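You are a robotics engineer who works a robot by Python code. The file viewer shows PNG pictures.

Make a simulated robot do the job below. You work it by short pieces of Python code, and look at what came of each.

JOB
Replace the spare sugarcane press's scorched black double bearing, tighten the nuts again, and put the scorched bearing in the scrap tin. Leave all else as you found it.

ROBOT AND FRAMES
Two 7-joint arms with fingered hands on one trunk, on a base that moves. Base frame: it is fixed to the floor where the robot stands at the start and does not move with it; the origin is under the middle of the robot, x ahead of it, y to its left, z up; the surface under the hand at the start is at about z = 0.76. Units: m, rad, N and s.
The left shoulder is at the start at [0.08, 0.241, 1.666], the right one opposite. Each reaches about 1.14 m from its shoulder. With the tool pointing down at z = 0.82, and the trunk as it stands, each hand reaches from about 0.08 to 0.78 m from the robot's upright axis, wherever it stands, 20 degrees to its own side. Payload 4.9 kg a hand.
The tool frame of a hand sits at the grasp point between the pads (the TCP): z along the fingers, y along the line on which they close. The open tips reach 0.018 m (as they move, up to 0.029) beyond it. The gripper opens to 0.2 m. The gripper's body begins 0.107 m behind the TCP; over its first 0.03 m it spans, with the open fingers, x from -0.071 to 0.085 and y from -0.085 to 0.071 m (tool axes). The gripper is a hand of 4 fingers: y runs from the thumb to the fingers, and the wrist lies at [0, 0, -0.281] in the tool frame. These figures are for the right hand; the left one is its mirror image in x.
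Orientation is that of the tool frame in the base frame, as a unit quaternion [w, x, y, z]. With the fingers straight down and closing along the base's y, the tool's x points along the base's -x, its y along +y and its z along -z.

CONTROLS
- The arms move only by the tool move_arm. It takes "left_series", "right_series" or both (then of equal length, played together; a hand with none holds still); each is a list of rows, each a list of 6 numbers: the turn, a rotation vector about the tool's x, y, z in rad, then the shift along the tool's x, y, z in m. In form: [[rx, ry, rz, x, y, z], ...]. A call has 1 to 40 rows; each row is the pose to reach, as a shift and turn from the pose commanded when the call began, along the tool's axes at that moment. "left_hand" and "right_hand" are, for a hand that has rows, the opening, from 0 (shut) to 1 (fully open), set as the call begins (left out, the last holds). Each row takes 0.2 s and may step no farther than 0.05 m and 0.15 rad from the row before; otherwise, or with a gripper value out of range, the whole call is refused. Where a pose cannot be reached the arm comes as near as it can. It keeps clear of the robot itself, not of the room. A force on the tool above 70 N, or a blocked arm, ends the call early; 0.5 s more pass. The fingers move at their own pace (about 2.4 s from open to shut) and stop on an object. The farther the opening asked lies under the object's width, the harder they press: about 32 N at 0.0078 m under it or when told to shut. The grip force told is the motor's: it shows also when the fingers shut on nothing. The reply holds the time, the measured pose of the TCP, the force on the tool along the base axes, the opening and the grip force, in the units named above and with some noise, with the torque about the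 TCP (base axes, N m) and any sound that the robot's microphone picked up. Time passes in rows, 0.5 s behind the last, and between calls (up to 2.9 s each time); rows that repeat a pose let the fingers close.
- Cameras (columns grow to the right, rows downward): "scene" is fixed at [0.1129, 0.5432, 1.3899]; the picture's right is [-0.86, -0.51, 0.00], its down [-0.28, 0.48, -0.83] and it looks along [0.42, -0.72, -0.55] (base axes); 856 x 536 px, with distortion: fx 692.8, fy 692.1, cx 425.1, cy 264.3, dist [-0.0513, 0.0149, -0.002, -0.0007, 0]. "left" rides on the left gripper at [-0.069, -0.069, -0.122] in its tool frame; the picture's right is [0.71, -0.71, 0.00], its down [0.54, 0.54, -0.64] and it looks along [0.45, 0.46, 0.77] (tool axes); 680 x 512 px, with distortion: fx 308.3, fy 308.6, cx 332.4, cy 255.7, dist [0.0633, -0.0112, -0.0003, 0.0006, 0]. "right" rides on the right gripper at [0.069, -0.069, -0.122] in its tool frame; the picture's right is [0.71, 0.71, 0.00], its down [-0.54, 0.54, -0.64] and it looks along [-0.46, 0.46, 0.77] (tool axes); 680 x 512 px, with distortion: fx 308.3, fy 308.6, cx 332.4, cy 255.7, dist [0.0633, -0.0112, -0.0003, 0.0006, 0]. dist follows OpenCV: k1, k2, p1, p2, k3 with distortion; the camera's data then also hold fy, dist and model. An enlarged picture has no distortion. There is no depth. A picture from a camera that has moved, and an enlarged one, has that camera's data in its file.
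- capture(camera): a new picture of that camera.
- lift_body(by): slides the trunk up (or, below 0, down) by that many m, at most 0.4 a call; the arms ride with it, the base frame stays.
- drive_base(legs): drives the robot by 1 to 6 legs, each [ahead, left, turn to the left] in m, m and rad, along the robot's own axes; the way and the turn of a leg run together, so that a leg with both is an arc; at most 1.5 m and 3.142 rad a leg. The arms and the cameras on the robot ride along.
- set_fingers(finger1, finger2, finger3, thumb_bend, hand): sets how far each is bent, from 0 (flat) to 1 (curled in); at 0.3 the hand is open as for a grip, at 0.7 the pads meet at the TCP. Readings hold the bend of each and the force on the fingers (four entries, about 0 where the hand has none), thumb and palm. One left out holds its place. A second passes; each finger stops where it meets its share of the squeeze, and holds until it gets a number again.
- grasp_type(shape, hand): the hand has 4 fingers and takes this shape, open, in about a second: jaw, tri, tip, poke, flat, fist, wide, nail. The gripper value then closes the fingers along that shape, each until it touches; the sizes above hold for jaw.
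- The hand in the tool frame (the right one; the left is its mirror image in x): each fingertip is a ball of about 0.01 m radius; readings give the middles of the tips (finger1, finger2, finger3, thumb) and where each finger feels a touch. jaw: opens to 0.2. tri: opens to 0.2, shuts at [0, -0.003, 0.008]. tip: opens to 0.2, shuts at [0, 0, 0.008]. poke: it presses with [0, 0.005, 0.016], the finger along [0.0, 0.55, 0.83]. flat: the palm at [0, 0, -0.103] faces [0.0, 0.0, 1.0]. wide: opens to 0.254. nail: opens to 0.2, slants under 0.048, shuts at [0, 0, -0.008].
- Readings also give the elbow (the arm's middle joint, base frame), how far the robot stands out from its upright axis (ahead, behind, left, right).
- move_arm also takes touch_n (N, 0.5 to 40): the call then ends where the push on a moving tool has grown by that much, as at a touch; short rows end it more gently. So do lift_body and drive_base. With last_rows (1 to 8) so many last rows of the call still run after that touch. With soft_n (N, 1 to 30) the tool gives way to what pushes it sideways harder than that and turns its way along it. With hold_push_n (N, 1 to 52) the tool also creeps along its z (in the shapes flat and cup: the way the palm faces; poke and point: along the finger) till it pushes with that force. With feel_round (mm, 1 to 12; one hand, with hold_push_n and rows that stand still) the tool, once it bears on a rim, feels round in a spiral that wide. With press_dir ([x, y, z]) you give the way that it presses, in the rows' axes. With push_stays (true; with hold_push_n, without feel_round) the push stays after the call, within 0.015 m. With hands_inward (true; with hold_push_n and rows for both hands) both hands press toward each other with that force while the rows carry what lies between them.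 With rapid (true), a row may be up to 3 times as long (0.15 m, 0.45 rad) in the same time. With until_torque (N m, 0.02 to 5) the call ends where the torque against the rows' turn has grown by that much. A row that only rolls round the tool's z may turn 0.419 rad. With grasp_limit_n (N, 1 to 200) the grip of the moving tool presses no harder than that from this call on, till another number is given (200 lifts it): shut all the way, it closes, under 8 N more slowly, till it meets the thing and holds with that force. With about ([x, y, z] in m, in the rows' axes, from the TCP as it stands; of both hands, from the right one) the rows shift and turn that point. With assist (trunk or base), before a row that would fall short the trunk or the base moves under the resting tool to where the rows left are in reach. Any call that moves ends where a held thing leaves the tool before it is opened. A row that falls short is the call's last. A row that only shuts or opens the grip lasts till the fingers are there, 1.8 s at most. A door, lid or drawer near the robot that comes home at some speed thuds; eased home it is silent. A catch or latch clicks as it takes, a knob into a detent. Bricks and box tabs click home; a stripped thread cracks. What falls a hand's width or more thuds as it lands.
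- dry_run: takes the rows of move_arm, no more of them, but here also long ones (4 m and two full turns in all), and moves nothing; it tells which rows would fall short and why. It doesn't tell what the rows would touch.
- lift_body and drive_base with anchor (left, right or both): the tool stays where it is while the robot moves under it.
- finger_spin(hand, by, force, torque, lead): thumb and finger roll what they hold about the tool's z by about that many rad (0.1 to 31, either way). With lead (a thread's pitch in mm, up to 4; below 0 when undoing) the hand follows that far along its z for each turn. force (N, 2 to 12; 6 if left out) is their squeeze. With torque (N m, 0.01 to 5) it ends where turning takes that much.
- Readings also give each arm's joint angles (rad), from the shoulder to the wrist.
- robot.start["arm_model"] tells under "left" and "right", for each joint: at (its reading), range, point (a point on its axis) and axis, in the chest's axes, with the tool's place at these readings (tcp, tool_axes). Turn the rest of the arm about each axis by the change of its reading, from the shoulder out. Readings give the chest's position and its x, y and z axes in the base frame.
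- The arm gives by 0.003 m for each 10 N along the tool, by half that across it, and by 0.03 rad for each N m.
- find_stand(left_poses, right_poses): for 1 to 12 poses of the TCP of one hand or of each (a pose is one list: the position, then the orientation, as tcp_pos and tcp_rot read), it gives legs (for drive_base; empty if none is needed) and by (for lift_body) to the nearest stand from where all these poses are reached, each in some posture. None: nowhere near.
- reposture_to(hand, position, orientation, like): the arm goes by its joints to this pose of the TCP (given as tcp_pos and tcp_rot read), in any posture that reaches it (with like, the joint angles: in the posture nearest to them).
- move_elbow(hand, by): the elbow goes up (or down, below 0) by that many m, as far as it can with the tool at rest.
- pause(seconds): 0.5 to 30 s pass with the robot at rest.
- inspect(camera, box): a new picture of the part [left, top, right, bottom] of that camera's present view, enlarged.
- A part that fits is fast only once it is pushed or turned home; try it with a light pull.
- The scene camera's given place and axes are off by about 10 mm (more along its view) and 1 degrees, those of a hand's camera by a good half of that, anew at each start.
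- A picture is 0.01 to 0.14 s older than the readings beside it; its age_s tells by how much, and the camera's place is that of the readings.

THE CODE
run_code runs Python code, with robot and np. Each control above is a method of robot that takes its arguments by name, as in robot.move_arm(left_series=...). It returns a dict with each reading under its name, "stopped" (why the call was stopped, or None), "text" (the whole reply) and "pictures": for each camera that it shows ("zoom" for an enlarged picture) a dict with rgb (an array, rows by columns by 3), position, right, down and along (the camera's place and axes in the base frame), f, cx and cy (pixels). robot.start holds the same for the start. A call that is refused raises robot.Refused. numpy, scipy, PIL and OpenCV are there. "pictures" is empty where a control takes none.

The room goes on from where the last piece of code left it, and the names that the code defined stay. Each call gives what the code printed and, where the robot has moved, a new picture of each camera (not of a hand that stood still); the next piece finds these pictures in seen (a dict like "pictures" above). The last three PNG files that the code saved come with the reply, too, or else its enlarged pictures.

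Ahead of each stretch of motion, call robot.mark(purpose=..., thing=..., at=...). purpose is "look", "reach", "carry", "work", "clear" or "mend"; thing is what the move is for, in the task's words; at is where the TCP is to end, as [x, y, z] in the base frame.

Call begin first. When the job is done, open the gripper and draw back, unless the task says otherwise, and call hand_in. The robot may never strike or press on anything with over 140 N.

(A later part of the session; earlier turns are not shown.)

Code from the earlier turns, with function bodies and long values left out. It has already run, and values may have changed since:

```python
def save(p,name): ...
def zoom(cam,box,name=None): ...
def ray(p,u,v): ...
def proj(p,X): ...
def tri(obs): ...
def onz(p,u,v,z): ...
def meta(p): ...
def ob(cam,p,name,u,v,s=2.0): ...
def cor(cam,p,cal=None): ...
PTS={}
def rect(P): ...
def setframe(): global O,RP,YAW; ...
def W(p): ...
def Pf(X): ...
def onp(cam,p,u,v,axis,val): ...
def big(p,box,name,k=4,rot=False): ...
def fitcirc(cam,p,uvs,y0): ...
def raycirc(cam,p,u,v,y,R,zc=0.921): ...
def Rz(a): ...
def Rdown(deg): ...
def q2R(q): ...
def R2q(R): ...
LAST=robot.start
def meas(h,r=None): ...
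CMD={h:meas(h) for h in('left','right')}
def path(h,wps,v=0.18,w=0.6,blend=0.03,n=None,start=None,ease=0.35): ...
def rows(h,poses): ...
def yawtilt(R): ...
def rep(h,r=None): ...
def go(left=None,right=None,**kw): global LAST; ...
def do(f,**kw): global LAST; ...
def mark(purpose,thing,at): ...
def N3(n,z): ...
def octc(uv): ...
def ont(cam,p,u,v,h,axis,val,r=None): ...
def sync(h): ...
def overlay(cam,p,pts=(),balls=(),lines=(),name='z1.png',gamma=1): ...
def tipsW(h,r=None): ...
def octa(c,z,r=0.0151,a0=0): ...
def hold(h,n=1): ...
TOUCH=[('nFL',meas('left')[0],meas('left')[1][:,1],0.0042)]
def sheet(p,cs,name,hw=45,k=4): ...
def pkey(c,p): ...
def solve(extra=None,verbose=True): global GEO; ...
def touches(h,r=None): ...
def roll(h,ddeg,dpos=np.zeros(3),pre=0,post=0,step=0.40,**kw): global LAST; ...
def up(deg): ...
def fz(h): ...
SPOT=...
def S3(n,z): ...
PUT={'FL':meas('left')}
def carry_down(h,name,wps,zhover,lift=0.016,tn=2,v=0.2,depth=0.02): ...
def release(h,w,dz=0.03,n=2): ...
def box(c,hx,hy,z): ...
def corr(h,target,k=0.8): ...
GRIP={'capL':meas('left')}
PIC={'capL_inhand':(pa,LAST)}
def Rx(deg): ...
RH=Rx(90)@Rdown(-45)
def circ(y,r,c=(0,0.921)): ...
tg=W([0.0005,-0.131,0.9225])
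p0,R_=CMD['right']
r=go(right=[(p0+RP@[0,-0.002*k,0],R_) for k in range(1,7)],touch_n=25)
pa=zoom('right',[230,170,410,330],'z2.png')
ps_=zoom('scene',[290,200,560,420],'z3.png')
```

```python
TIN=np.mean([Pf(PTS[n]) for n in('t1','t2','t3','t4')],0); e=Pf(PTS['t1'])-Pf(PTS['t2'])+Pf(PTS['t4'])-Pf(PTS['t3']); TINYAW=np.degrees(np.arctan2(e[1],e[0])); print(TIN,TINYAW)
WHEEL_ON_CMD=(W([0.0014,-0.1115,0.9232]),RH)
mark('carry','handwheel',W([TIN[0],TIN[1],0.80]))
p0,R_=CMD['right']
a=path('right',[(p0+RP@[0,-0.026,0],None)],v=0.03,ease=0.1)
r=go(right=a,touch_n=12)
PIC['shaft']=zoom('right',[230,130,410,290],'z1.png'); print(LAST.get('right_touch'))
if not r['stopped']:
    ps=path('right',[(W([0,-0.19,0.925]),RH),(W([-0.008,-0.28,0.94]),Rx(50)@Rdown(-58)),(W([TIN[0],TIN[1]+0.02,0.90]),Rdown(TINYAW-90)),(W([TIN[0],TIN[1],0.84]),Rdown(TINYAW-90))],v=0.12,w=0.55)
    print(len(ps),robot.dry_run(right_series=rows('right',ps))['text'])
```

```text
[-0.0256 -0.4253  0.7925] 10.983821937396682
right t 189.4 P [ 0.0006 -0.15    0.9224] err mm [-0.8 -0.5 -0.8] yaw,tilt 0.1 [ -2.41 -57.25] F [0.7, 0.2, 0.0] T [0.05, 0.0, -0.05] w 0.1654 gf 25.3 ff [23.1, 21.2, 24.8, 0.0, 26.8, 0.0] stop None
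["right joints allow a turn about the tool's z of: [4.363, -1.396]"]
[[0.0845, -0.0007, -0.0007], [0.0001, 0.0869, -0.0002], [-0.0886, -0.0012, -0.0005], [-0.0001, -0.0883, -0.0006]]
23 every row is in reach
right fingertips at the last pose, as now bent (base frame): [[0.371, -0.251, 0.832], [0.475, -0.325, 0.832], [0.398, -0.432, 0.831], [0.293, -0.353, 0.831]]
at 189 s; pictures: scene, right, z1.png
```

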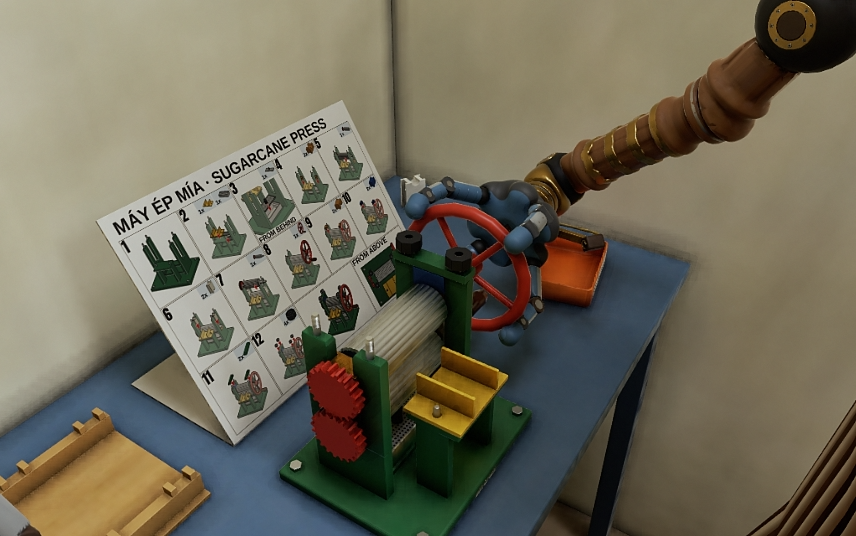

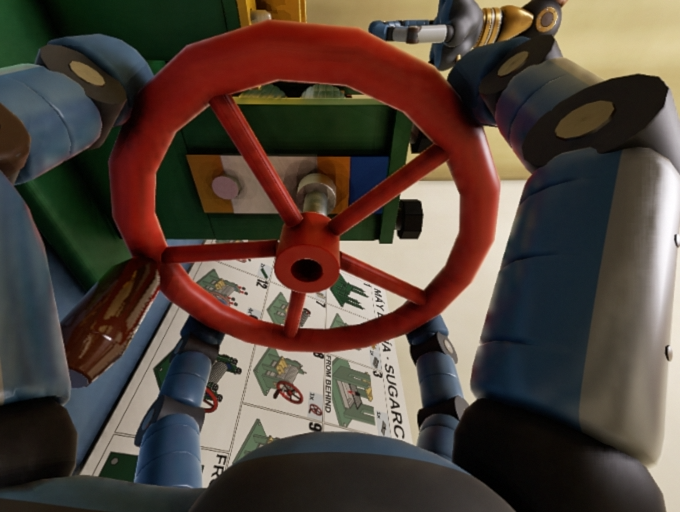

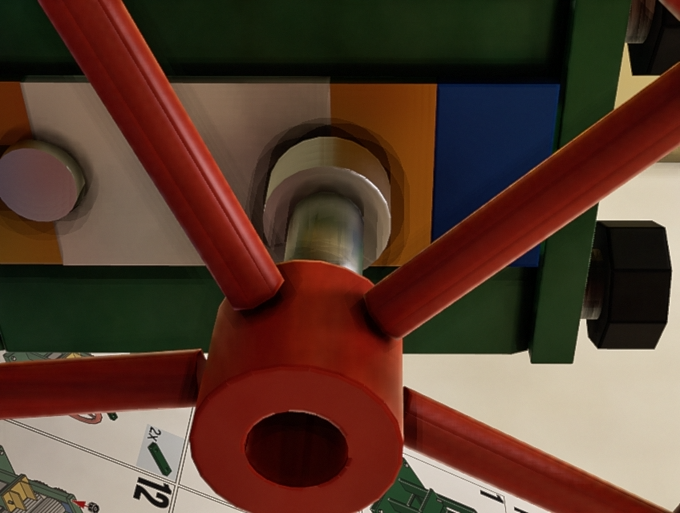

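```python
r=go(right=ps); print(LAST['right_elbow'],LAST.get('right_touch'))
Rn=robot.capture(camera='right')['pictures']['right']
ps_=zoom('scene',[480,150,700,330],'z2.png')
overlay('right',Rn,[PTS[n] for n in('t1','t2','t3','t4')],name='z1.png')
```

```text
right t 194.5 P [-0.0262 -0.4262  0.8406] err mm [-0.7 -0.8  0.6] yaw,tilt -78.77 [0.07 0.09] F [-0.7, 0.5, -2.6] T [0.04, -0.01, 0.02] w 0.1647 gf 25.2 ff [24.0, 20.3, 24.4, 0.0, 26.5, 0.0] stop None
["right joints allow a turn about the tool's z of: [3.665, -2.793]"]
[-0.0063, -0.2337, 1.2245] [[0.0849, -0.0008, -0.0004], [-0.0004, 0.0851, -0.0002], [-0.0892, -0.0016, -0.0004], [0.001, -0.0881, -0.0008]]
at 194 s; pictures: scene, right, z2.png, z1.png
```

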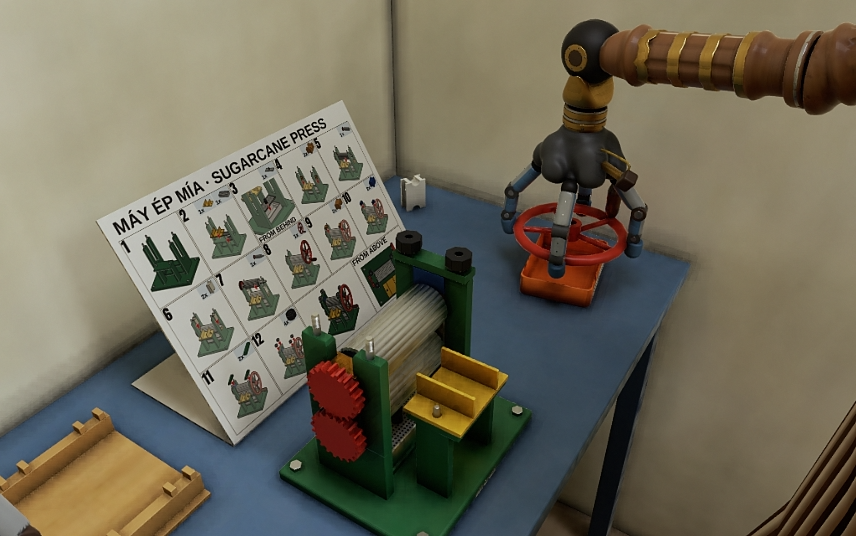

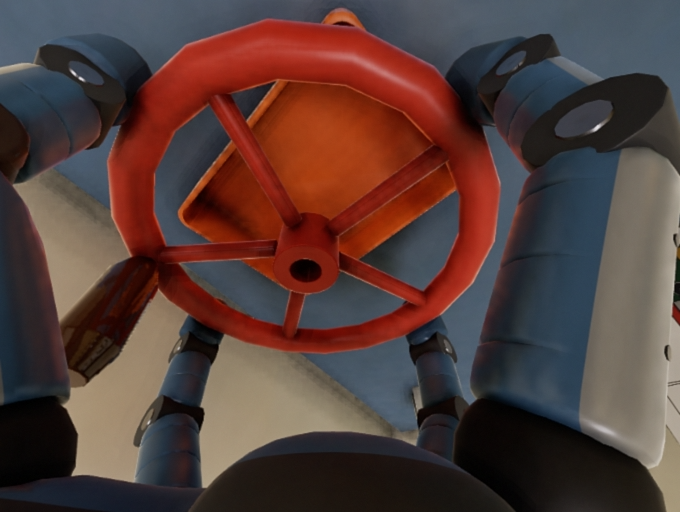

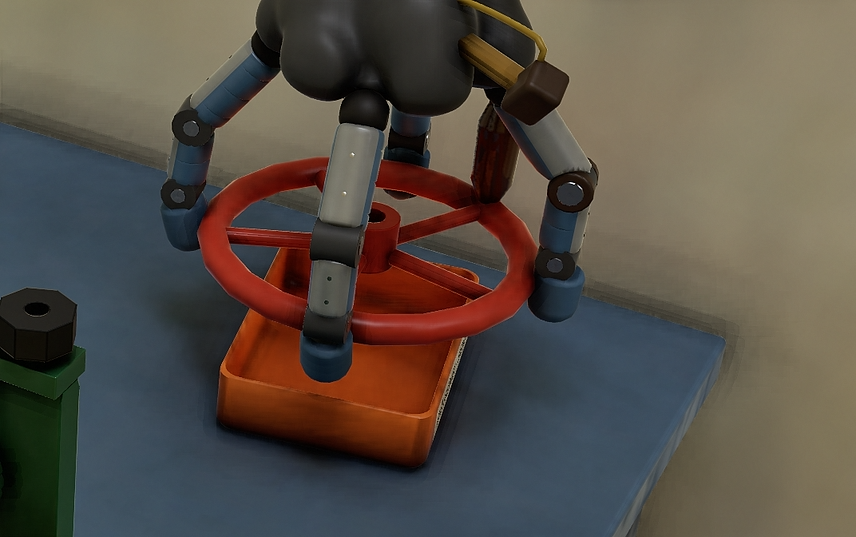

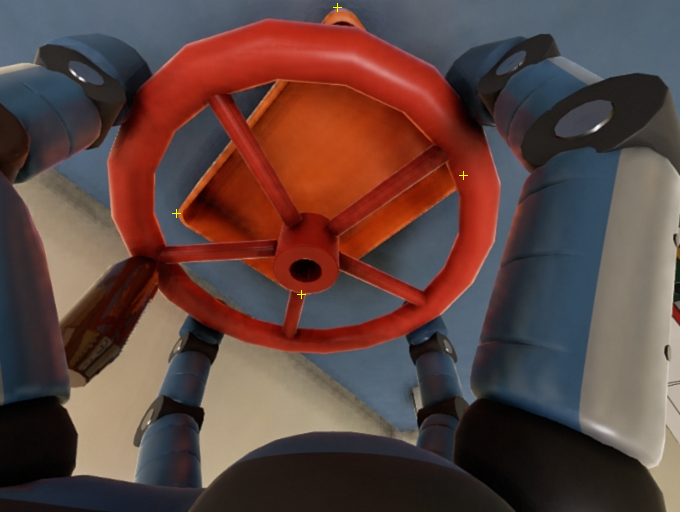

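```python
p0,R_=CMD['right']
go(right=path('right',[(np.r_[p0[:2],0.808],None)],n=3))
p0,R_=CMD['right']
r=go(right=[(p0-[0,0,0.002*k],R_) for k in range(1,8)],touch_n=4)
CMD['right']=(np.r_[p0[:2],meas('right')[0][2]],R_); PUT['wheel']=meas('right'); WHEEL_PUT_CMD=CMD['right']
PIC['wheel_put']=robot.capture(camera='right')['pictures']['right']
if r['stopped']:
    mark('clear','handwheel',W([TIN[0],TIN[1],0.95]))
    go(right=hold('right',1),right_hand=1.0)
    PIC['wheel_rel']=robot.capture(camera='right')['pictures']['right']
    p0,R_=CMD['right']
    go(right=path('right',[(p0+[0,0,0.15],None)],v=0.15))
ps_=zoom('scene',[480,150,700,330],'z2.png')
```

```text
right t 195.6 P [-0.0268 -0.4248  0.8085] err mm [-1.2  0.6  0.5] yaw,tilt -78.77 [-0.01  0.16] F [-0.3, -0.3, -3.5] T [0.01, -0.04, 0.01] w 0.1646 gf 25.3 ff [24.5, 19.8, 24.5, 0.1, 26.3, 0.1] stop None
["right joints allow a turn about the tool's z of: [3.665, -2.793]"]
right t 197.2 P [-0.0266 -0.4232  0.8018] err mm [0. 0. 0.] yaw,tilt -78.77 [0.06 0.25] F [0.3, 0.7, -1.3] T [-0.05, 0.05, -0.04] w 0.1646 gf 25.1 ff [24.0, 18.9, 23.1, 0.1, 26.4, 0.1] stop stopped in row 6 (right hand): the force on the tool changed by as much as was asked; the commanded pose now lies on the row's line, as far along as the tool got
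["right joints allow a turn about the tool's z of: [3.665, -2.793]", "stopped in row 6 (right hand): the force on the tool changed by as much as was asked; the commanded pose now lies on the row's line, as far along as the tool got"]
right t 198.8 P [-0.0267 -0.426   0.8004] err mm [-1.2 -0.6 -1.4] yaw,tilt -78.69 [-0.01  0.16] F [0.2, 0.3, -0.2] T [0.0, 0.02, 0.0] w 0.1997 gf 0.0 ff [0.1, 0.0, 0.1, 0.0, 0.1, 0.1] stop None
["right joints allow a turn about the tool's z of: [3.665, -2.793]"]
right t 201.0 P [-0.0261 -0.4255  0.9501] err mm [-0.6 -0.1 -1.7] yaw,tilt -78.7 [-0.17  0.15] F [0.6, -0.9, -0.5] T [0.01, -0.01, 0.01] w 0.1997 gf 0.1 ff [0.0, 0.0, 0.1, 0.0, 0.0, 0.0] stop None
["right joints allow a turn about the tool's z of: [3.665, -3.84]"]
at 201 s; pictures: scene, right, z2.png
```

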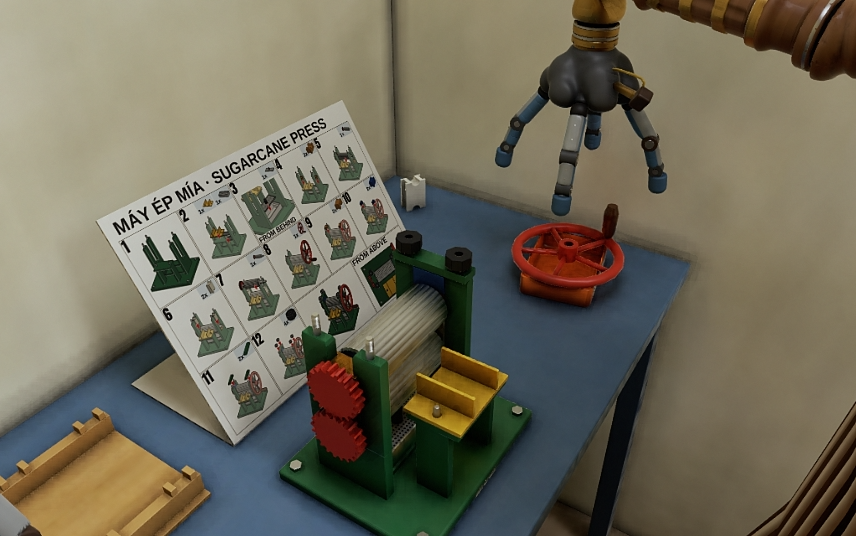

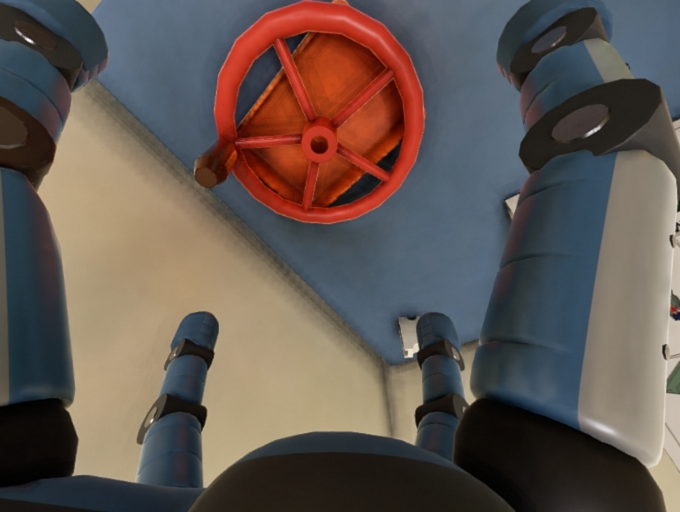

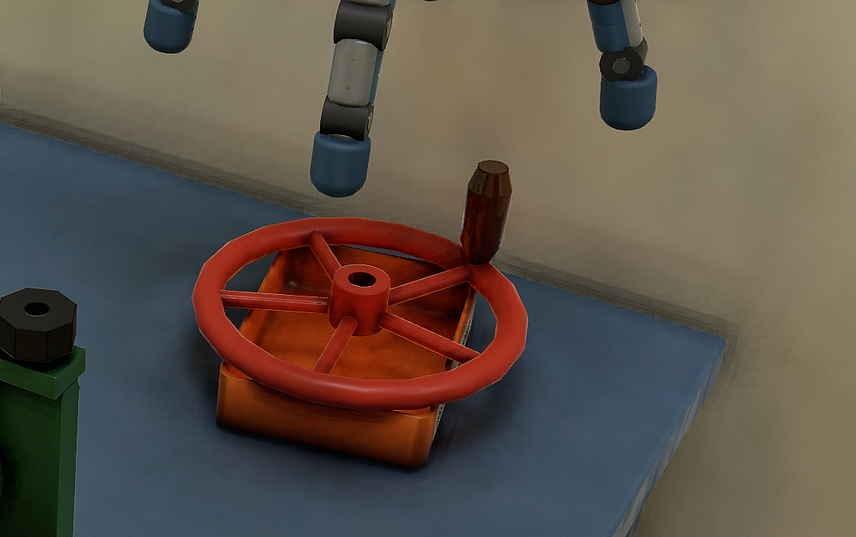

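```python
NUT={n:Pf(PTS['n'+n])[:2] for n in('FL','NL','FR','NR')}
SPOT.update({'FR':np.array([-0.045,0.325]),'NR':np.array([-0.112,0.325]),'capR':np.array([-0.0785,0.325]),'blueR':np.array([-0.08,0.41])})
mark('reach','far right nut',N3('FR',0.9955))
go(left=path('left',[(W([0.02,0.10,1.045]),None),(N3('FR',1.04),Rdown(-22.5)),(N3('FR',1.015),Rdown(-22.5))],v=0.24,blend=0.04),left_hand=0.21)
pa=zoom('left',[250,120,500,330])
overlay('left',pa,[N3('FR',0.9937)],[],[octa(NUT['FR'],0.9937),octa(NUT['NR'],0.9937)],'z1.png',0.7); print(LAST['left_elbow'])
```

```text
left t 205.2 P [ 0.0314 -0.0778  1.0171] err mm [-0.5  0.7  2.1] yaw,tilt -22.33 [-0.3  -0.29] F [0.3, 0.1, -0.5] T [-0.01, -0.03, 0.0] w 0.0416 gf 0.1 ff [0.1, 0.0, 0.0, 0.0, 0.0, 0.0] stop None
["left joints allow a turn about the tool's z of: [6.109, -2.269]"]
[0.3155, 0.3947, 1.3145]
at 205 s; pictures: scene, left, z1.png
```

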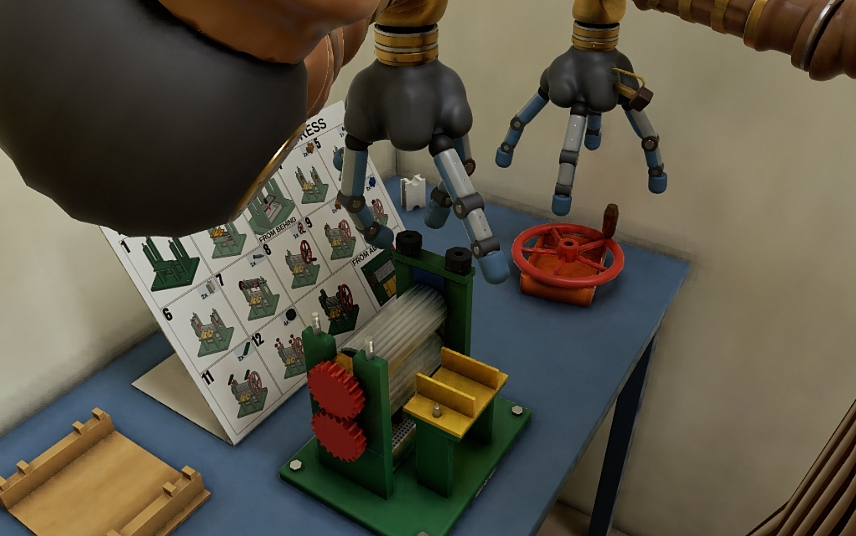

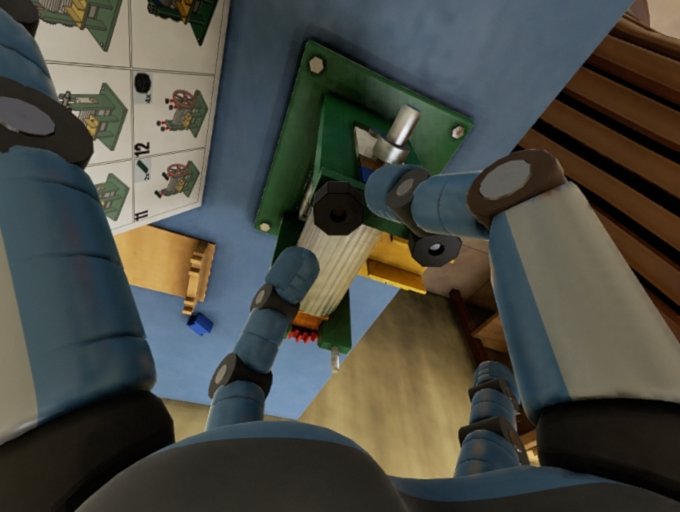

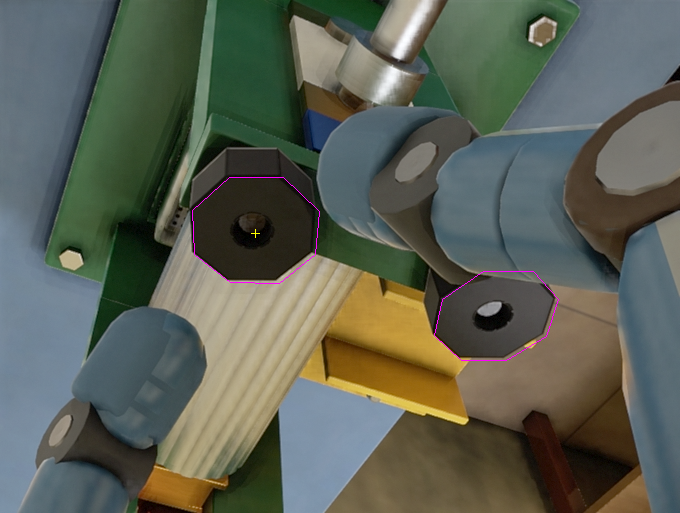

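```python
def unscrew(n):
    go(left=path('left',[(corr('left',N3(n,0.9960),0.4),Rdown(-22.5))],n=3))
    mark('work',NAME[n],N3(n,1.002))
    go(left=hold('left'),left_hand=0.0,grasp_limit_n=12); print(LAST.get('left_touch'))
    t=LAST['left_touch']; P_,R_=meas('left'); TOUCH.append(('n'+n,P_,R_[:,1],(t[1][1]+t[3][1])/2))
    roll('left',45,up(45))
    for k in range(3):
        r=roll('left',-360,pre=1,left_hand=0.18)
        if r['stopped']: return False
        r=roll('left',360,up(360),pre=1,left_hand=0.0)
        if r['stopped']: return False
    p0,R_=CMD['left']
    r=go(left=[(p0+[0,0,0.001*k],R_) for k in (1.5,3,4.5,6)],touch_n=5)
    return not r['stopped'] and r['left_force'][2]>-3.5
NAME={'FL':'far left nut','NL':'near left nut','FR':'far right nut','NR':'near right nut'}
ok=unscrew('FR'); print(ok)
pa=zoom('left',[250,150,450,330],'z1.png'); ps_=zoom('scene',[370,190,510,300],'z2.png')
```

```text
left t 206.1 P [ 0.0307 -0.0777  0.9966] err mm [-1.3  1.2  1.4] yaw,tilt -22.33 [-0.3  -0.29] F [0.4, 0.2, 0.9] T [-0.01, -0.01, 0.03] w 0.0416 gf 0.0 ff [0.0, 0.0, 0.0, 0.0, 0.0, 0.1] stop None
["left joints allow a turn about the tool's z of: [6.109, -1.222]"]
left t 207.8 P [ 0.0311 -0.0782  0.9958] err mm [-1.   0.7  0.6] yaw,tilt -22.33 [-0.16 -0.2 ] F [-1.4, -2.9, 0.0] T [-0.08, -0.03, 0.0] w 0.0221 gf 12.1 ff [0.0, 9.6, 0.0, 0.0, 12.4, 0.0] stop None
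["left joints allow a turn about the tool's z of: [6.109, -1.222]"]
[None, [0.0004, 0.0125, 0.0082], None, [-0.0002, -0.0154, 0.0081]]
left t 208.9 P [ 0.0311 -0.0789  0.9962] err mm [-1.  -0.   0.9] yaw,tilt 22.67 [-0.25  0.07] F [-1.5, -4.6, -0.8] T [-0.02, -0.02, -0.04] w 0.0224 gf 11.9 ff [0.0, 9.9, 0.1, 0.0, 13.2, 0.0] stop None
   j7 2.906 touch [None, [0.0009, 0.0138, 0.0084], None, [-0.0005, -0.0152, 0.0084]]
left t 214.2 P [ 0.0316 -0.0779  0.997 ] err mm [-0.5  0.9  1.7] yaw,tilt 22.33 [ 0.04 -0.23] F [1.0, -0.3, -0.6] T [0.02, -0.02, -0.02] w 0.0371 gf 0.0 ff [0.0, 0.1, 0.1, 0.0, 0.1, 0.1] stop None
   j7 -2.332 touch None
left t 219.3 P [ 0.0365 -0.0752  0.9973] err mm [4.6 3.4 0.5] yaw,tilt 22.91 [-0.23 -0.04] F [12.3, 1.7, 0.1] T [-0.03, -0.1, -0.01] w 0.0221 gf 12.1 ff [0.0, 12.1, 0.0, 0.1, 13.4, 0.0] stop None
   j7 2.571 touch [None, [0.0035, 0.012, 0.007], None, [0.0037, -0.0163, 0.0079]]
left t 224.8 P [ 0.0325 -0.0781  0.9976] err mm [0.4 0.7 0.8] yaw,tilt 22.44 [-0. -0.] F [0.0, -0.8, 0.1] T [0.0, -0.01, -0.01] w 0.0356 gf 0.0 ff [0.0, 0.1, 0.0, 0.0, 0.1, 0.0] stop None
   j7 -2.471 touch None
left t 229.6 P [ 0.0304 -0.0796  0.9994] err mm [-1.7 -0.7  1.1] yaw,tilt 22.91 [-0.41 -0.31] F [1.6, -1.5, -1.3] T [-0.04, -0.07, -0.05] w 0.0256 gf 11.9 ff [0.0, 9.1, 0.1, 0.1, 11.3, 0.0] stop None
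   j7 2.557 touch [None, [0.0014, 0.0138, 0.007], None, [-0.0009, -0.0142, 0.007]]
left t 234.5 P [ 0.0305 -0.0761  0.9988] err mm [-1.5  2.8  0.5] yaw,tilt 22.22 [-0.34 -0.06] F [-0.4, -1.0, 0.3] T [-0.04, 0.03, -0.02] w 0.0344 gf 0.0 ff [0.1, 0.0, 0.0, 0.0, 0.1, 0.0] stop None
   j7 -2.496 touch None
left t 239.3 P [ 0.0318 -0.0779  1.0009] err mm [-0.3  0.9  1.1] yaw,tilt 22.91 [-0.45 -0.08] F [0.6, -0.4, -0.1] T [-0.01, 0.04, -0.04] w 0.0235 gf 11.8 ff [0.0, 11.3, 0.0, 0.1, 11.4, 0.0] stop None
   j7 2.557 touch [None, [0.0021, 0.0135, 0.0084], None, [-0.0005, -0.0151, 0.0083]]
left t 241.1 P [ 0.0319 -0.0778  1.0069] err mm [-0.2  1.   1.1] yaw,tilt 22.44 [-0.43 -0.19] F [1.2, -1.2, -0.6] T [0.0, 0.04, 0.02] w 0.0234 gf 12.1 ff [0.0, 10.3, 0.0, 0.0, 11.3, 0.0] stop None
["left joints allow a turn about the tool's z of: [6.283, -0.349]"]
True
at 241 s; pictures: scene, left, z1.png, z2.png
```

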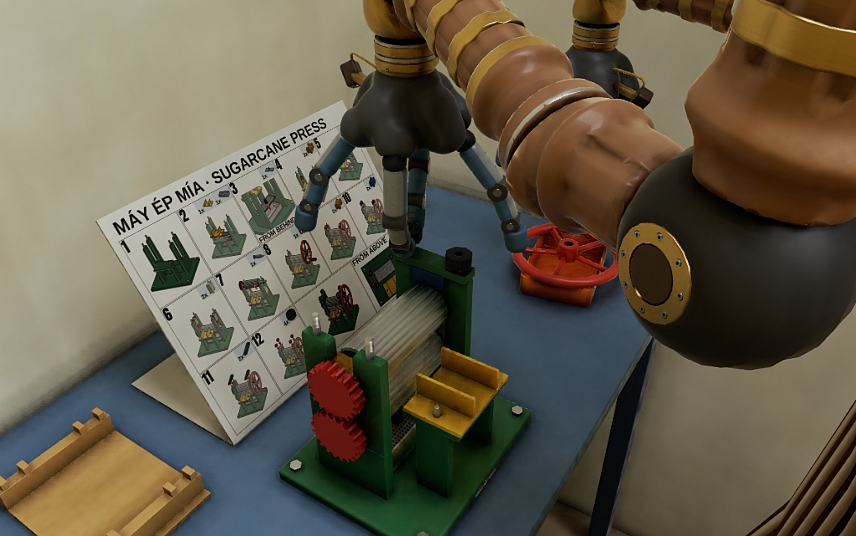

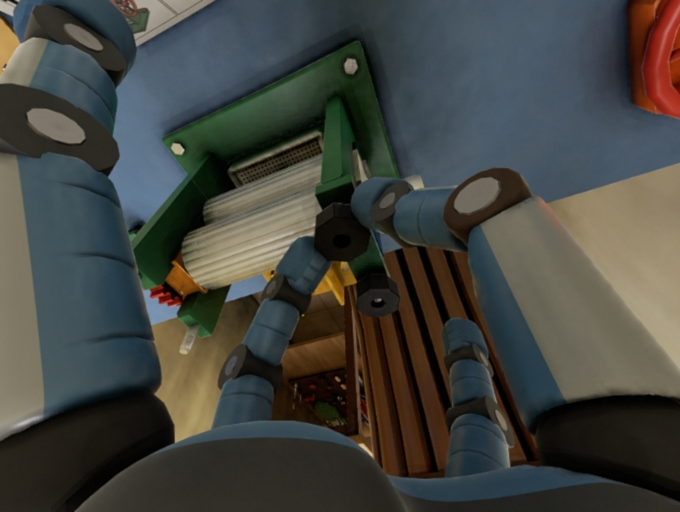

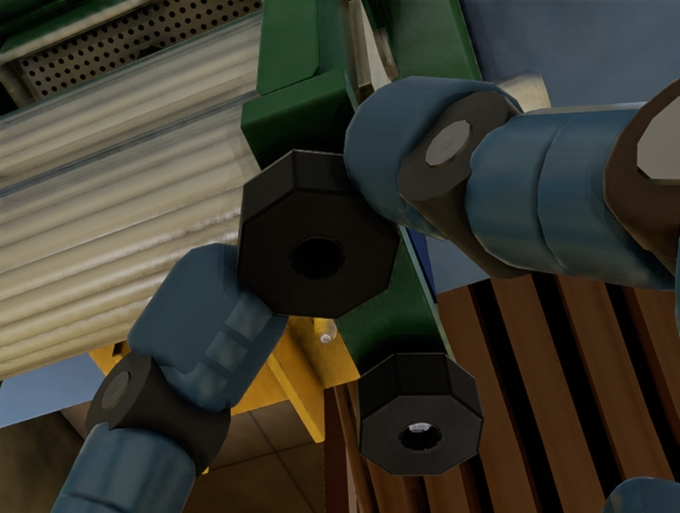

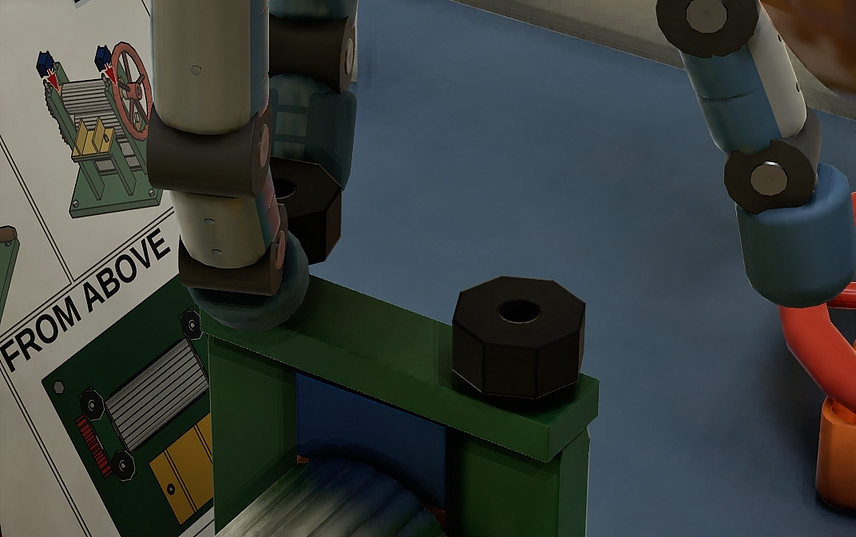

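```python
def park_nut(n):
    mark('carry',NAME[n],S3(n,0.781))
    p0,R_=CMD['left']
    r=carry_down('left',n,[(p0+[0,0,0.028],None),(W([SPOT[n][0]+0.01,0.27,1.035]),None),(S3(n,0.92),Rdown(0)),(S3(n,0.787),Rdown(0))],0,lift=0.012,v=0.24)
    if 'changed by as much' not in (r['stopped'] or ''): return False
    mark('clear',NAME[n],S3(n,0.81))
    release('left',0.21)
    PIC[n+'_down']=zoom('left',[170,80,450,290],'z2.png'); return True
if park_nut('FR'):
    mark('reach',NAME['NR'],N3('NR',0.996))
    go(left=path('left',[(W([-0.04,0.30,1.035]),None),(N3('NR',1.045),Rdown(-22.5)),(N3('NR',1.015),Rdown(-22.5))],v=0.24,blend=0.05))
    pa=zoom('left',[200,120,450,330])
    overlay('left',pa,[N3('FR',0.9895)],[],[octa(NUT['NR'],0.9937)],'z1.png',0.7); print(LAST['left_elbow'])
```

```text
left t 246.2 P [-0.0446  0.3274  0.7882] err mm [0.5 2.4 1.2] yaw,tilt -0.23 [-0.12 -0.11] F [1.1, -0.1, -0.5] T [-0.02, -0.02, -0.01] w 0.0236 gf 12.1 ff [0.0, 10.7, 0.0, 0.0, 10.7, 0.0] stop None
["left joints allow a turn about the tool's z of: [5.411, -1.222]"]
left t 248.0 P [-0.0446  0.3272  0.7792] err mm [0. 0. 0.] yaw,tilt -0.23 [-0.23  0.01] F [-0.4, -0.2, -0.3] T [-0.02, -0.03, 0.02] w 0.0235 gf 12.4 ff [0.0, 10.9, 0.0, 0.0, 11.3, 0.0] stop stopped in row 6 (left hand): the force on the tool changed by as much as was asked; the commanded pose now lies on the row's line, as far along as the tool got
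["left joints allow a turn about the tool's z of: [5.411, -1.222]", "stopped in row 6 (left hand): the force on the tool changed by as much as was asked; the commanded pose now lies on the row's line, as far along as the tool got"]
left t 249.9 P [-0.0458  0.3272  0.809 ] err mm [-0.7  2.3 -0.2] yaw,tilt -0.23 [-0.23 -0.11] F [1.3, 0.3, 0.5] T [0.01, -0.01, 0.01] w 0.0426 gf 0.0 ff [0.1, 0.1, 0.0, 0.0, 0.1, 0.0] stop None
["left joints allow a turn about the tool's z of: [5.411, -1.222]"]
left t 253.7 P [-0.0338 -0.0792  1.0151] err mm [-1.6 -0.5  0.1] yaw,tilt -22.33 [-0.25 -0.06] F [0.2, 0.6, -0.3] T [-0.04, 0.03, 0.0] w 0.0426 gf 0.1 ff [0.0, 0.1, 0.1, 0.0, 0.1, 0.0] stop None
["left joints allow a turn about the tool's z of: [6.283, -1.047]"]
[0.2563, 0.3995, 1.2851]
at 254 s; pictures: scene, left, z2.png, z1.png
```

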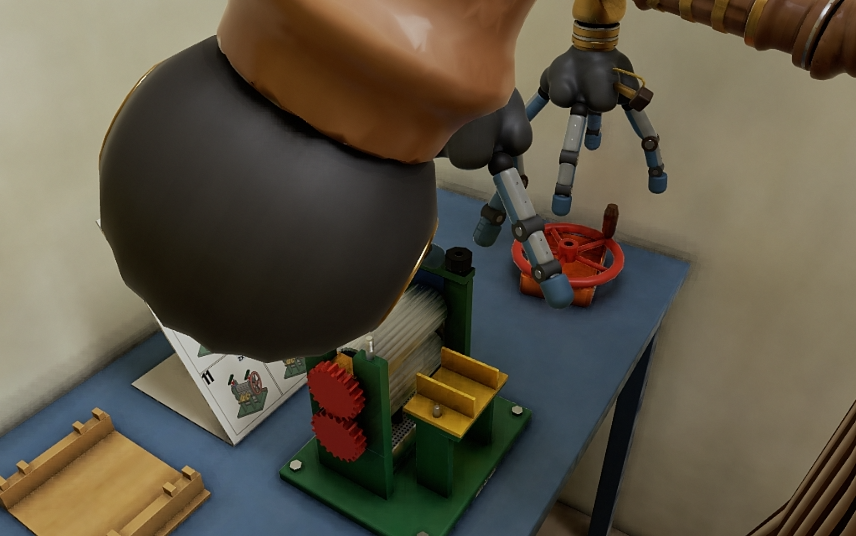

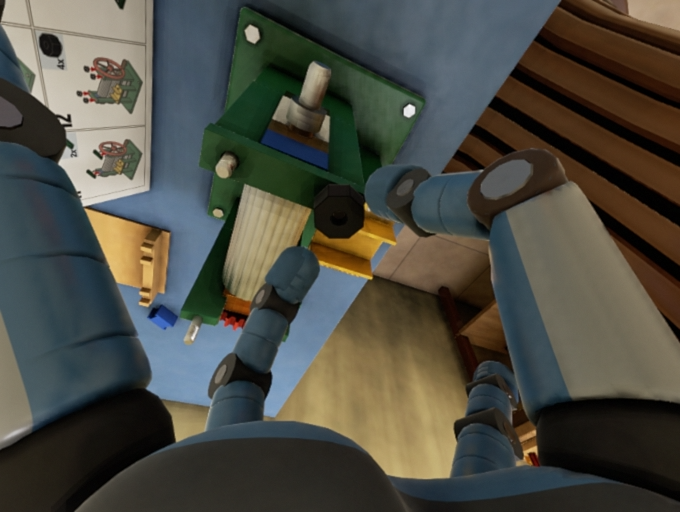

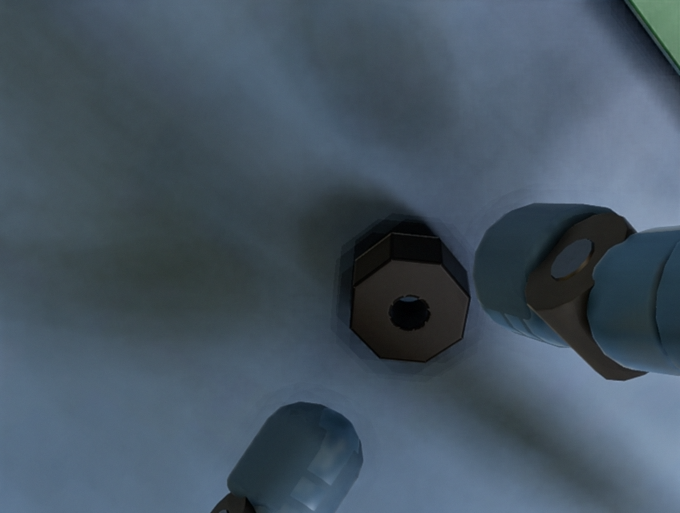

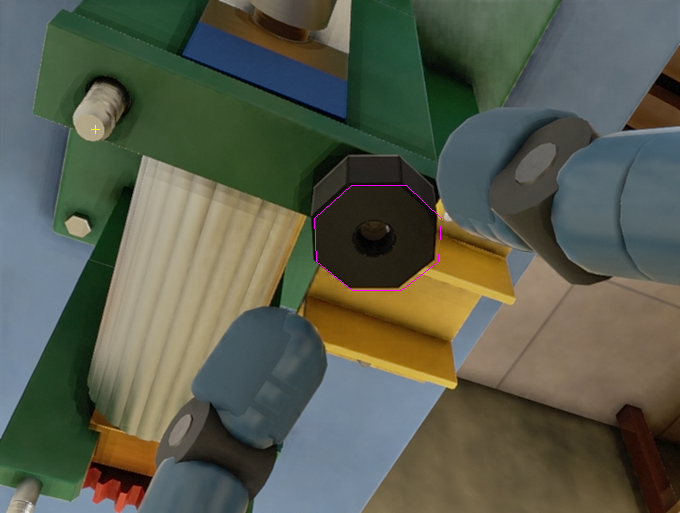

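```python
_roll=roll
def roll(h,ddeg,dpos=np.zeros(3),pre=0,post=0,step=0.33,**kw): return _roll(h,ddeg,dpos,pre,post,step,**kw)
ok=unscrew('NR'); print(ok)
pa=zoom('left',[250,150,450,330],'z1.png')
if ok: print(park_nut('NR'))
```

```text
left t 255.3 P [-0.032  -0.0782  0.9955] err mm [-0.4  0.2 -0.5] yaw,tilt -22.33 [-0.25 -0.06] F [-0.1, 0.8, -0.1] T [0.0, 0.02, 0.01] w 0.0426 gf 0.0 ff [0.0, 0.1, 0.0, 0.1, 0.0, 0.0] stop None
["left joints allow a turn about the tool's z of: [6.283, -1.047]"]
left t 256.8 P [-0.0318 -0.0778  0.9952] err mm [-0.2  0.5 -0.8] yaw,tilt -22.33 [-0.25 -0.06] F [0.9, 0.3, 0.1] T [-0.01, 0.03, 0.01] w 0.0247 gf 12.2 ff [0.1, 7.4, 0.1, 0.0, 6.8, 0.1] stop None
["left joints allow a turn about the tool's z of: [6.283, -1.047]"]
[None, [-0.0001, 0.0109, 0.0084], None, [-0.0006, -0.0162, 0.0073]]
left t 258.3 P [-0.0324 -0.0773  0.9955] err mm [-0.8  1.1 -0.6] yaw,tilt 23.03 [-0.21 -0.15] F [-4.3, -1.1, 0.6] T [-0.04, 0.05, -0.02] w 0.0242 gf 12.4 ff [0.0, 10.5, 0.0, 0.0, 9.9, 0.0] stop None
   j7 2.955 touch [None, [0.0013, 0.0117, 0.0073], None, [-0.0001, -0.0166, 0.0082]]
left t 265.1 P [-0.0319 -0.0772  0.9958] err mm [-0.3  1.2 -0.3] yaw,tilt 22.44 [-0.41 -0.3 ] F [0.3, 0.4, -0.1] T [0.02, 0.02, -0.03] w 0.0361 gf 0.0 ff [0.1, 0.0, 0.0, 0.1, 0.0, 0.0] stop None
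   j7 -2.314 touch None
left t 270.8 P [-0.0367 -0.0838  0.9979] err mm [-5.4 -5.2  0.3] yaw,tilt 22.44 [0.09 0.13] F [-14.6, -12.6, -0.7] T [-0.11, 0.04, -0.07] w 0.0188 gf 11.9 ff [0.0, 12.6, 0.1, 0.1, 10.5, 0.1] stop None
   j7 2.8 touch [None, [0.0075, 0.0049, 0.0017], None, [-0.0034, -0.0108, 0.0067]]
left t 277.5 P [-0.0331 -0.0774  0.9975] err mm [-1.5  1.  -0.1] yaw,tilt 22.44 [-0.05 -0.36] F [0.1, 0.0, 0.4] T [-0.01, -0.02, 0.01] w 0.0353 gf 0.1 ff [0.0, 0.0, 0.0, 0.0, 0.1, 0.1] stop None
   j7 -2.316 touch None
left t 283.0 P [-0.0316 -0.0782  0.9976] err mm [-0.   0.1 -1.5] yaw,tilt 23.14 [-0.15  0.21] F [2.0, -3.1, -0.4] T [-0.06, -0.01, 0.02] w 0.0247 gf 11.9 ff [0.0, 8.9, 0.0, 0.0, 12.1, 0.0] stop None
   j7 2.78 touch [None, [-0.0011, 0.013, 0.0068], None, [0.0021, -0.0158, 0.0086]]
left t 288.9 P [-0.0315 -0.0771  0.998 ] err mm [ 0.1  1.2 -1.1] yaw,tilt 22.44 [-0.45 -0.08] F [-0.4, 1.2, -0.6] T [-0.01, 0.01, 0.01] w 0.0368 gf 0.0 ff [0.1, 0.0, 0.0, 0.0, 0.1, 0.0] stop None
   j7 -2.302 touch None
left t 294.5 P [-0.0319 -0.0776  1.    ] err mm [-0.3  0.8 -0.6] yaw,tilt 23.14 [-0.21 -0.15] F [2.1, 0.3, 0.9] T [-0.01, -0.04, 0.02] w 0.0266 gf 12.2 ff [0.1, 9.9, 0.0, 0.0, 10.7, 0.1] stop None
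   j7 2.779 touch [None, [0.0014, 0.0125, 0.0072], None, [0.0012, -0.0157, 0.0069]]
left t 295.8 P [-0.0314 -0.0778  1.0059] err mm [ 0.2  0.5 -0.7] yaw,tilt 22.55 [-0.32 -0.17] F [1.8, 0.1, -1.0] T [-0.04, -0.01, 0.01] w 0.0265 gf 5.6 ff [0.0, 7.8, 0.1, 0.0, 8.5, 0.0] stop None
["left joints allow a turn about the tool's z of: [6.283, -0.349]"]
True
left t 301.1 P [-0.113   0.326   0.7861] err mm [-1.   1.1 -0.9] yaw,tilt 0.34 [-0.   -0.23] F [0.5, -0.6, -1.5] T [0.0, -0.02, 0.01] w 0.0258 gf 5.4 ff [0.0, 4.3, 0.0, 0.1, 4.4, 0.0] stop None
["left joints allow a turn about the tool's z of: [5.236, -1.047]"]
left t 302.9 P [-0.1121  0.326   0.7798] err mm [0. 0. 0.] yaw,tilt 0.34 [-0.   -0.23] F [-0.3, 0.3, 0.5] T [0.01, 0.02, 0.01] w 0.0261 gf 6.3 ff [0.0, 6.1, 0.0, 0.0, 5.7, 0.1] stop stopped in row 6 (left hand): the force on the tool changed by as much as was asked; the commanded pose now lies on the row's line, as far along as the tool got
["left joints allow a turn about the tool's z of: [5.236, -1.047]", "stopped in row 6 (left hand): the force on the tool changed by as much as was asked; the commanded pose now lies on the row's line, as far along as the tool got"]
left t 304.8 P [-0.1135  0.3277  0.8083] err mm [-1.4  2.8 -1.5] yaw,tilt 0.23 [-0.23 -0.11] F [0.3, -0.6, -0.3] T [0.0, -0.01, -0.03] w 0.0426 gf 0.1 ff [0.1, 0.0, 0.0, 0.0, 0.0, 0.0] stop None
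["left joints allow a turn about the tool's z of: [5.236, -1.047]"]
True
at 305 s; pictures: scene, left, z1.png, z2.png
```

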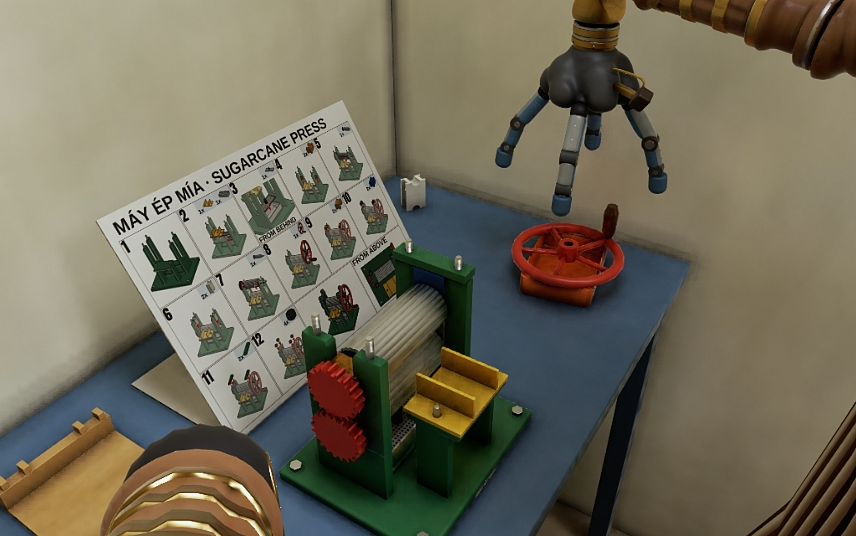

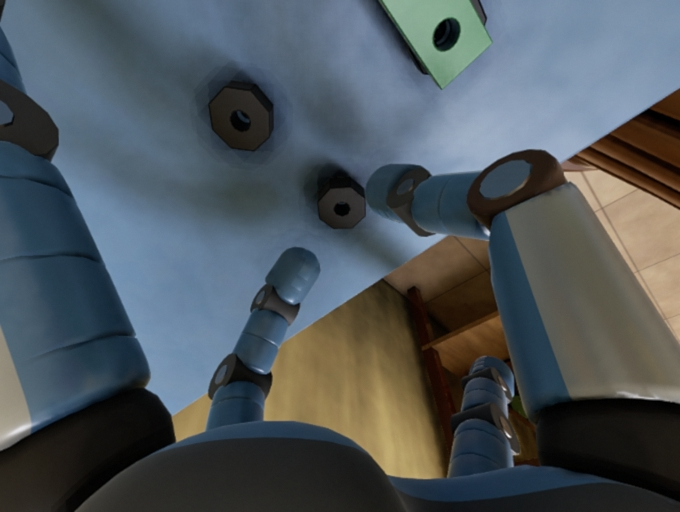

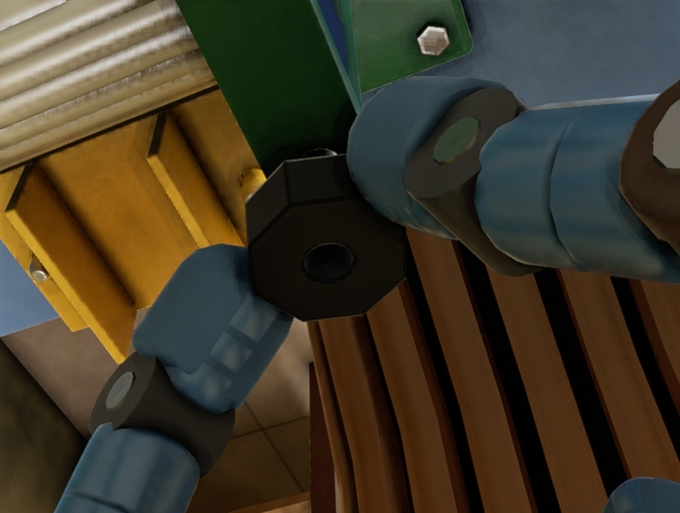

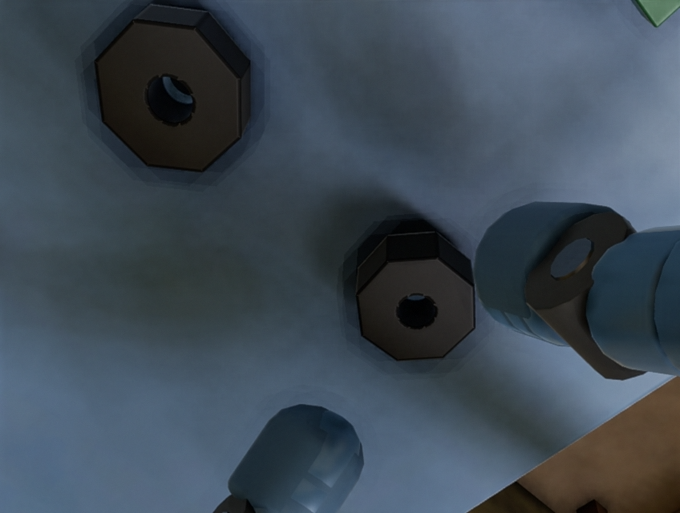

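```python
pa=PIC['NR_down']; cFR=onp('left',pa,171,99,2,0.7765); cNR=onp('left',pa,417,311,2,0.7765); print(cFR,cNR)
SPOT['capR']=((cFR+cNR)/2)[:2]
mark('reach','right cap',W([0,-0.0785,0.979]))
go(left=path('left',[(W([-0.10,0.30,1.03]),None),(W([0,-0.0785,1.04]),Rdown(0)),(W([0,-0.0785,1.0]),Rdown(0))],v=0.24,blend=0.05),left_hand=0.19)
go(left=path('left',[(corr('left',W([0,-0.0790,0.9795]),0.5),Rdown(0))],n=3))
go(left=hold('left',2),left_hand=0.0,grasp_limit_n=10); print(LAST.get('left_touch'))
GRIP['capR']=meas('left')
mark('carry','right cap',S3('capR',0.79))
p0,R_=CMD['left']
r=go(left=path('left',[(p0+[0,0,0.032],None)],v=0.025,ease=0.2),touch_n=8)
pa=zoom('left',[220,120,470,350],'z1.png'); PIC['capR_inhand']=(pa,LAST)
```

```text
[-0.0431  0.3267  0.7765] [-0.112   0.3257  0.7765]
left t 309.4 P [ 0.0003 -0.0774  0.9981] err mm [ 0.3  1.1 -1.9] yaw,tilt 0.34 [-0.12 -0.11] F [0.5, 0.0, -0.1] T [-0.03, 0.03, -0.02] w 0.0377 gf 0.0 ff [0.0, 0.1, 0.1, 0.1, 0.0, 0.0] stop None
["left joints allow a turn about the tool's z of: [6.283, -0.698]"]
left t 310.4 P [-0.0016 -0.0788  0.9774] err mm [-1.5  0.9 -3. ] yaw,tilt 0.34 [-0.12 -0.11] F [0.3, -0.8, 0.5] T [0.01, -0.05, 0.0] w 0.0377 gf 0.0 ff [0.1, 0.0, 0.1, 0.1, 0.0, 0.0] stop None
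["left joints allow a turn about the tool's z of: [6.283, -0.698]"]
left t 312.3 P [-0.002  -0.0784  0.978 ] err mm [-1.8  1.3 -2.5] yaw,tilt 0.34 [-0.12 -0.11] F [-0.2, -2.8, 1.0] T [-0.05, 0.02, -0.02] w 0.0179 gf 10.3 ff [0.0, 7.9, 0.1, 0.0, 10.1, 0.1] stop None
["left joints allow a turn about the tool's z of: [6.283, -0.698]"]
[None, [-0.0003, 0.0109, 0.0082], None, [-0.0001, -0.0119, 0.0082]]
left t 314.7 P [-0.0019 -0.0785  1.0107] err mm [-1.7  1.2 -1.8] yaw,tilt 0.34 [-0.12 -0.11] F [-0.3, 0.5, -1.9] T [0.0, -0.04, -0.01] w 0.018 gf 10.2 ff [0.1, 9.1, 0.1, 0.0, 9.2, 0.1] stop None
["left joints allow a turn about the tool's z of: [6.283, -0.698]"]
at 315 s; pictures: scene, left, z1.png
```

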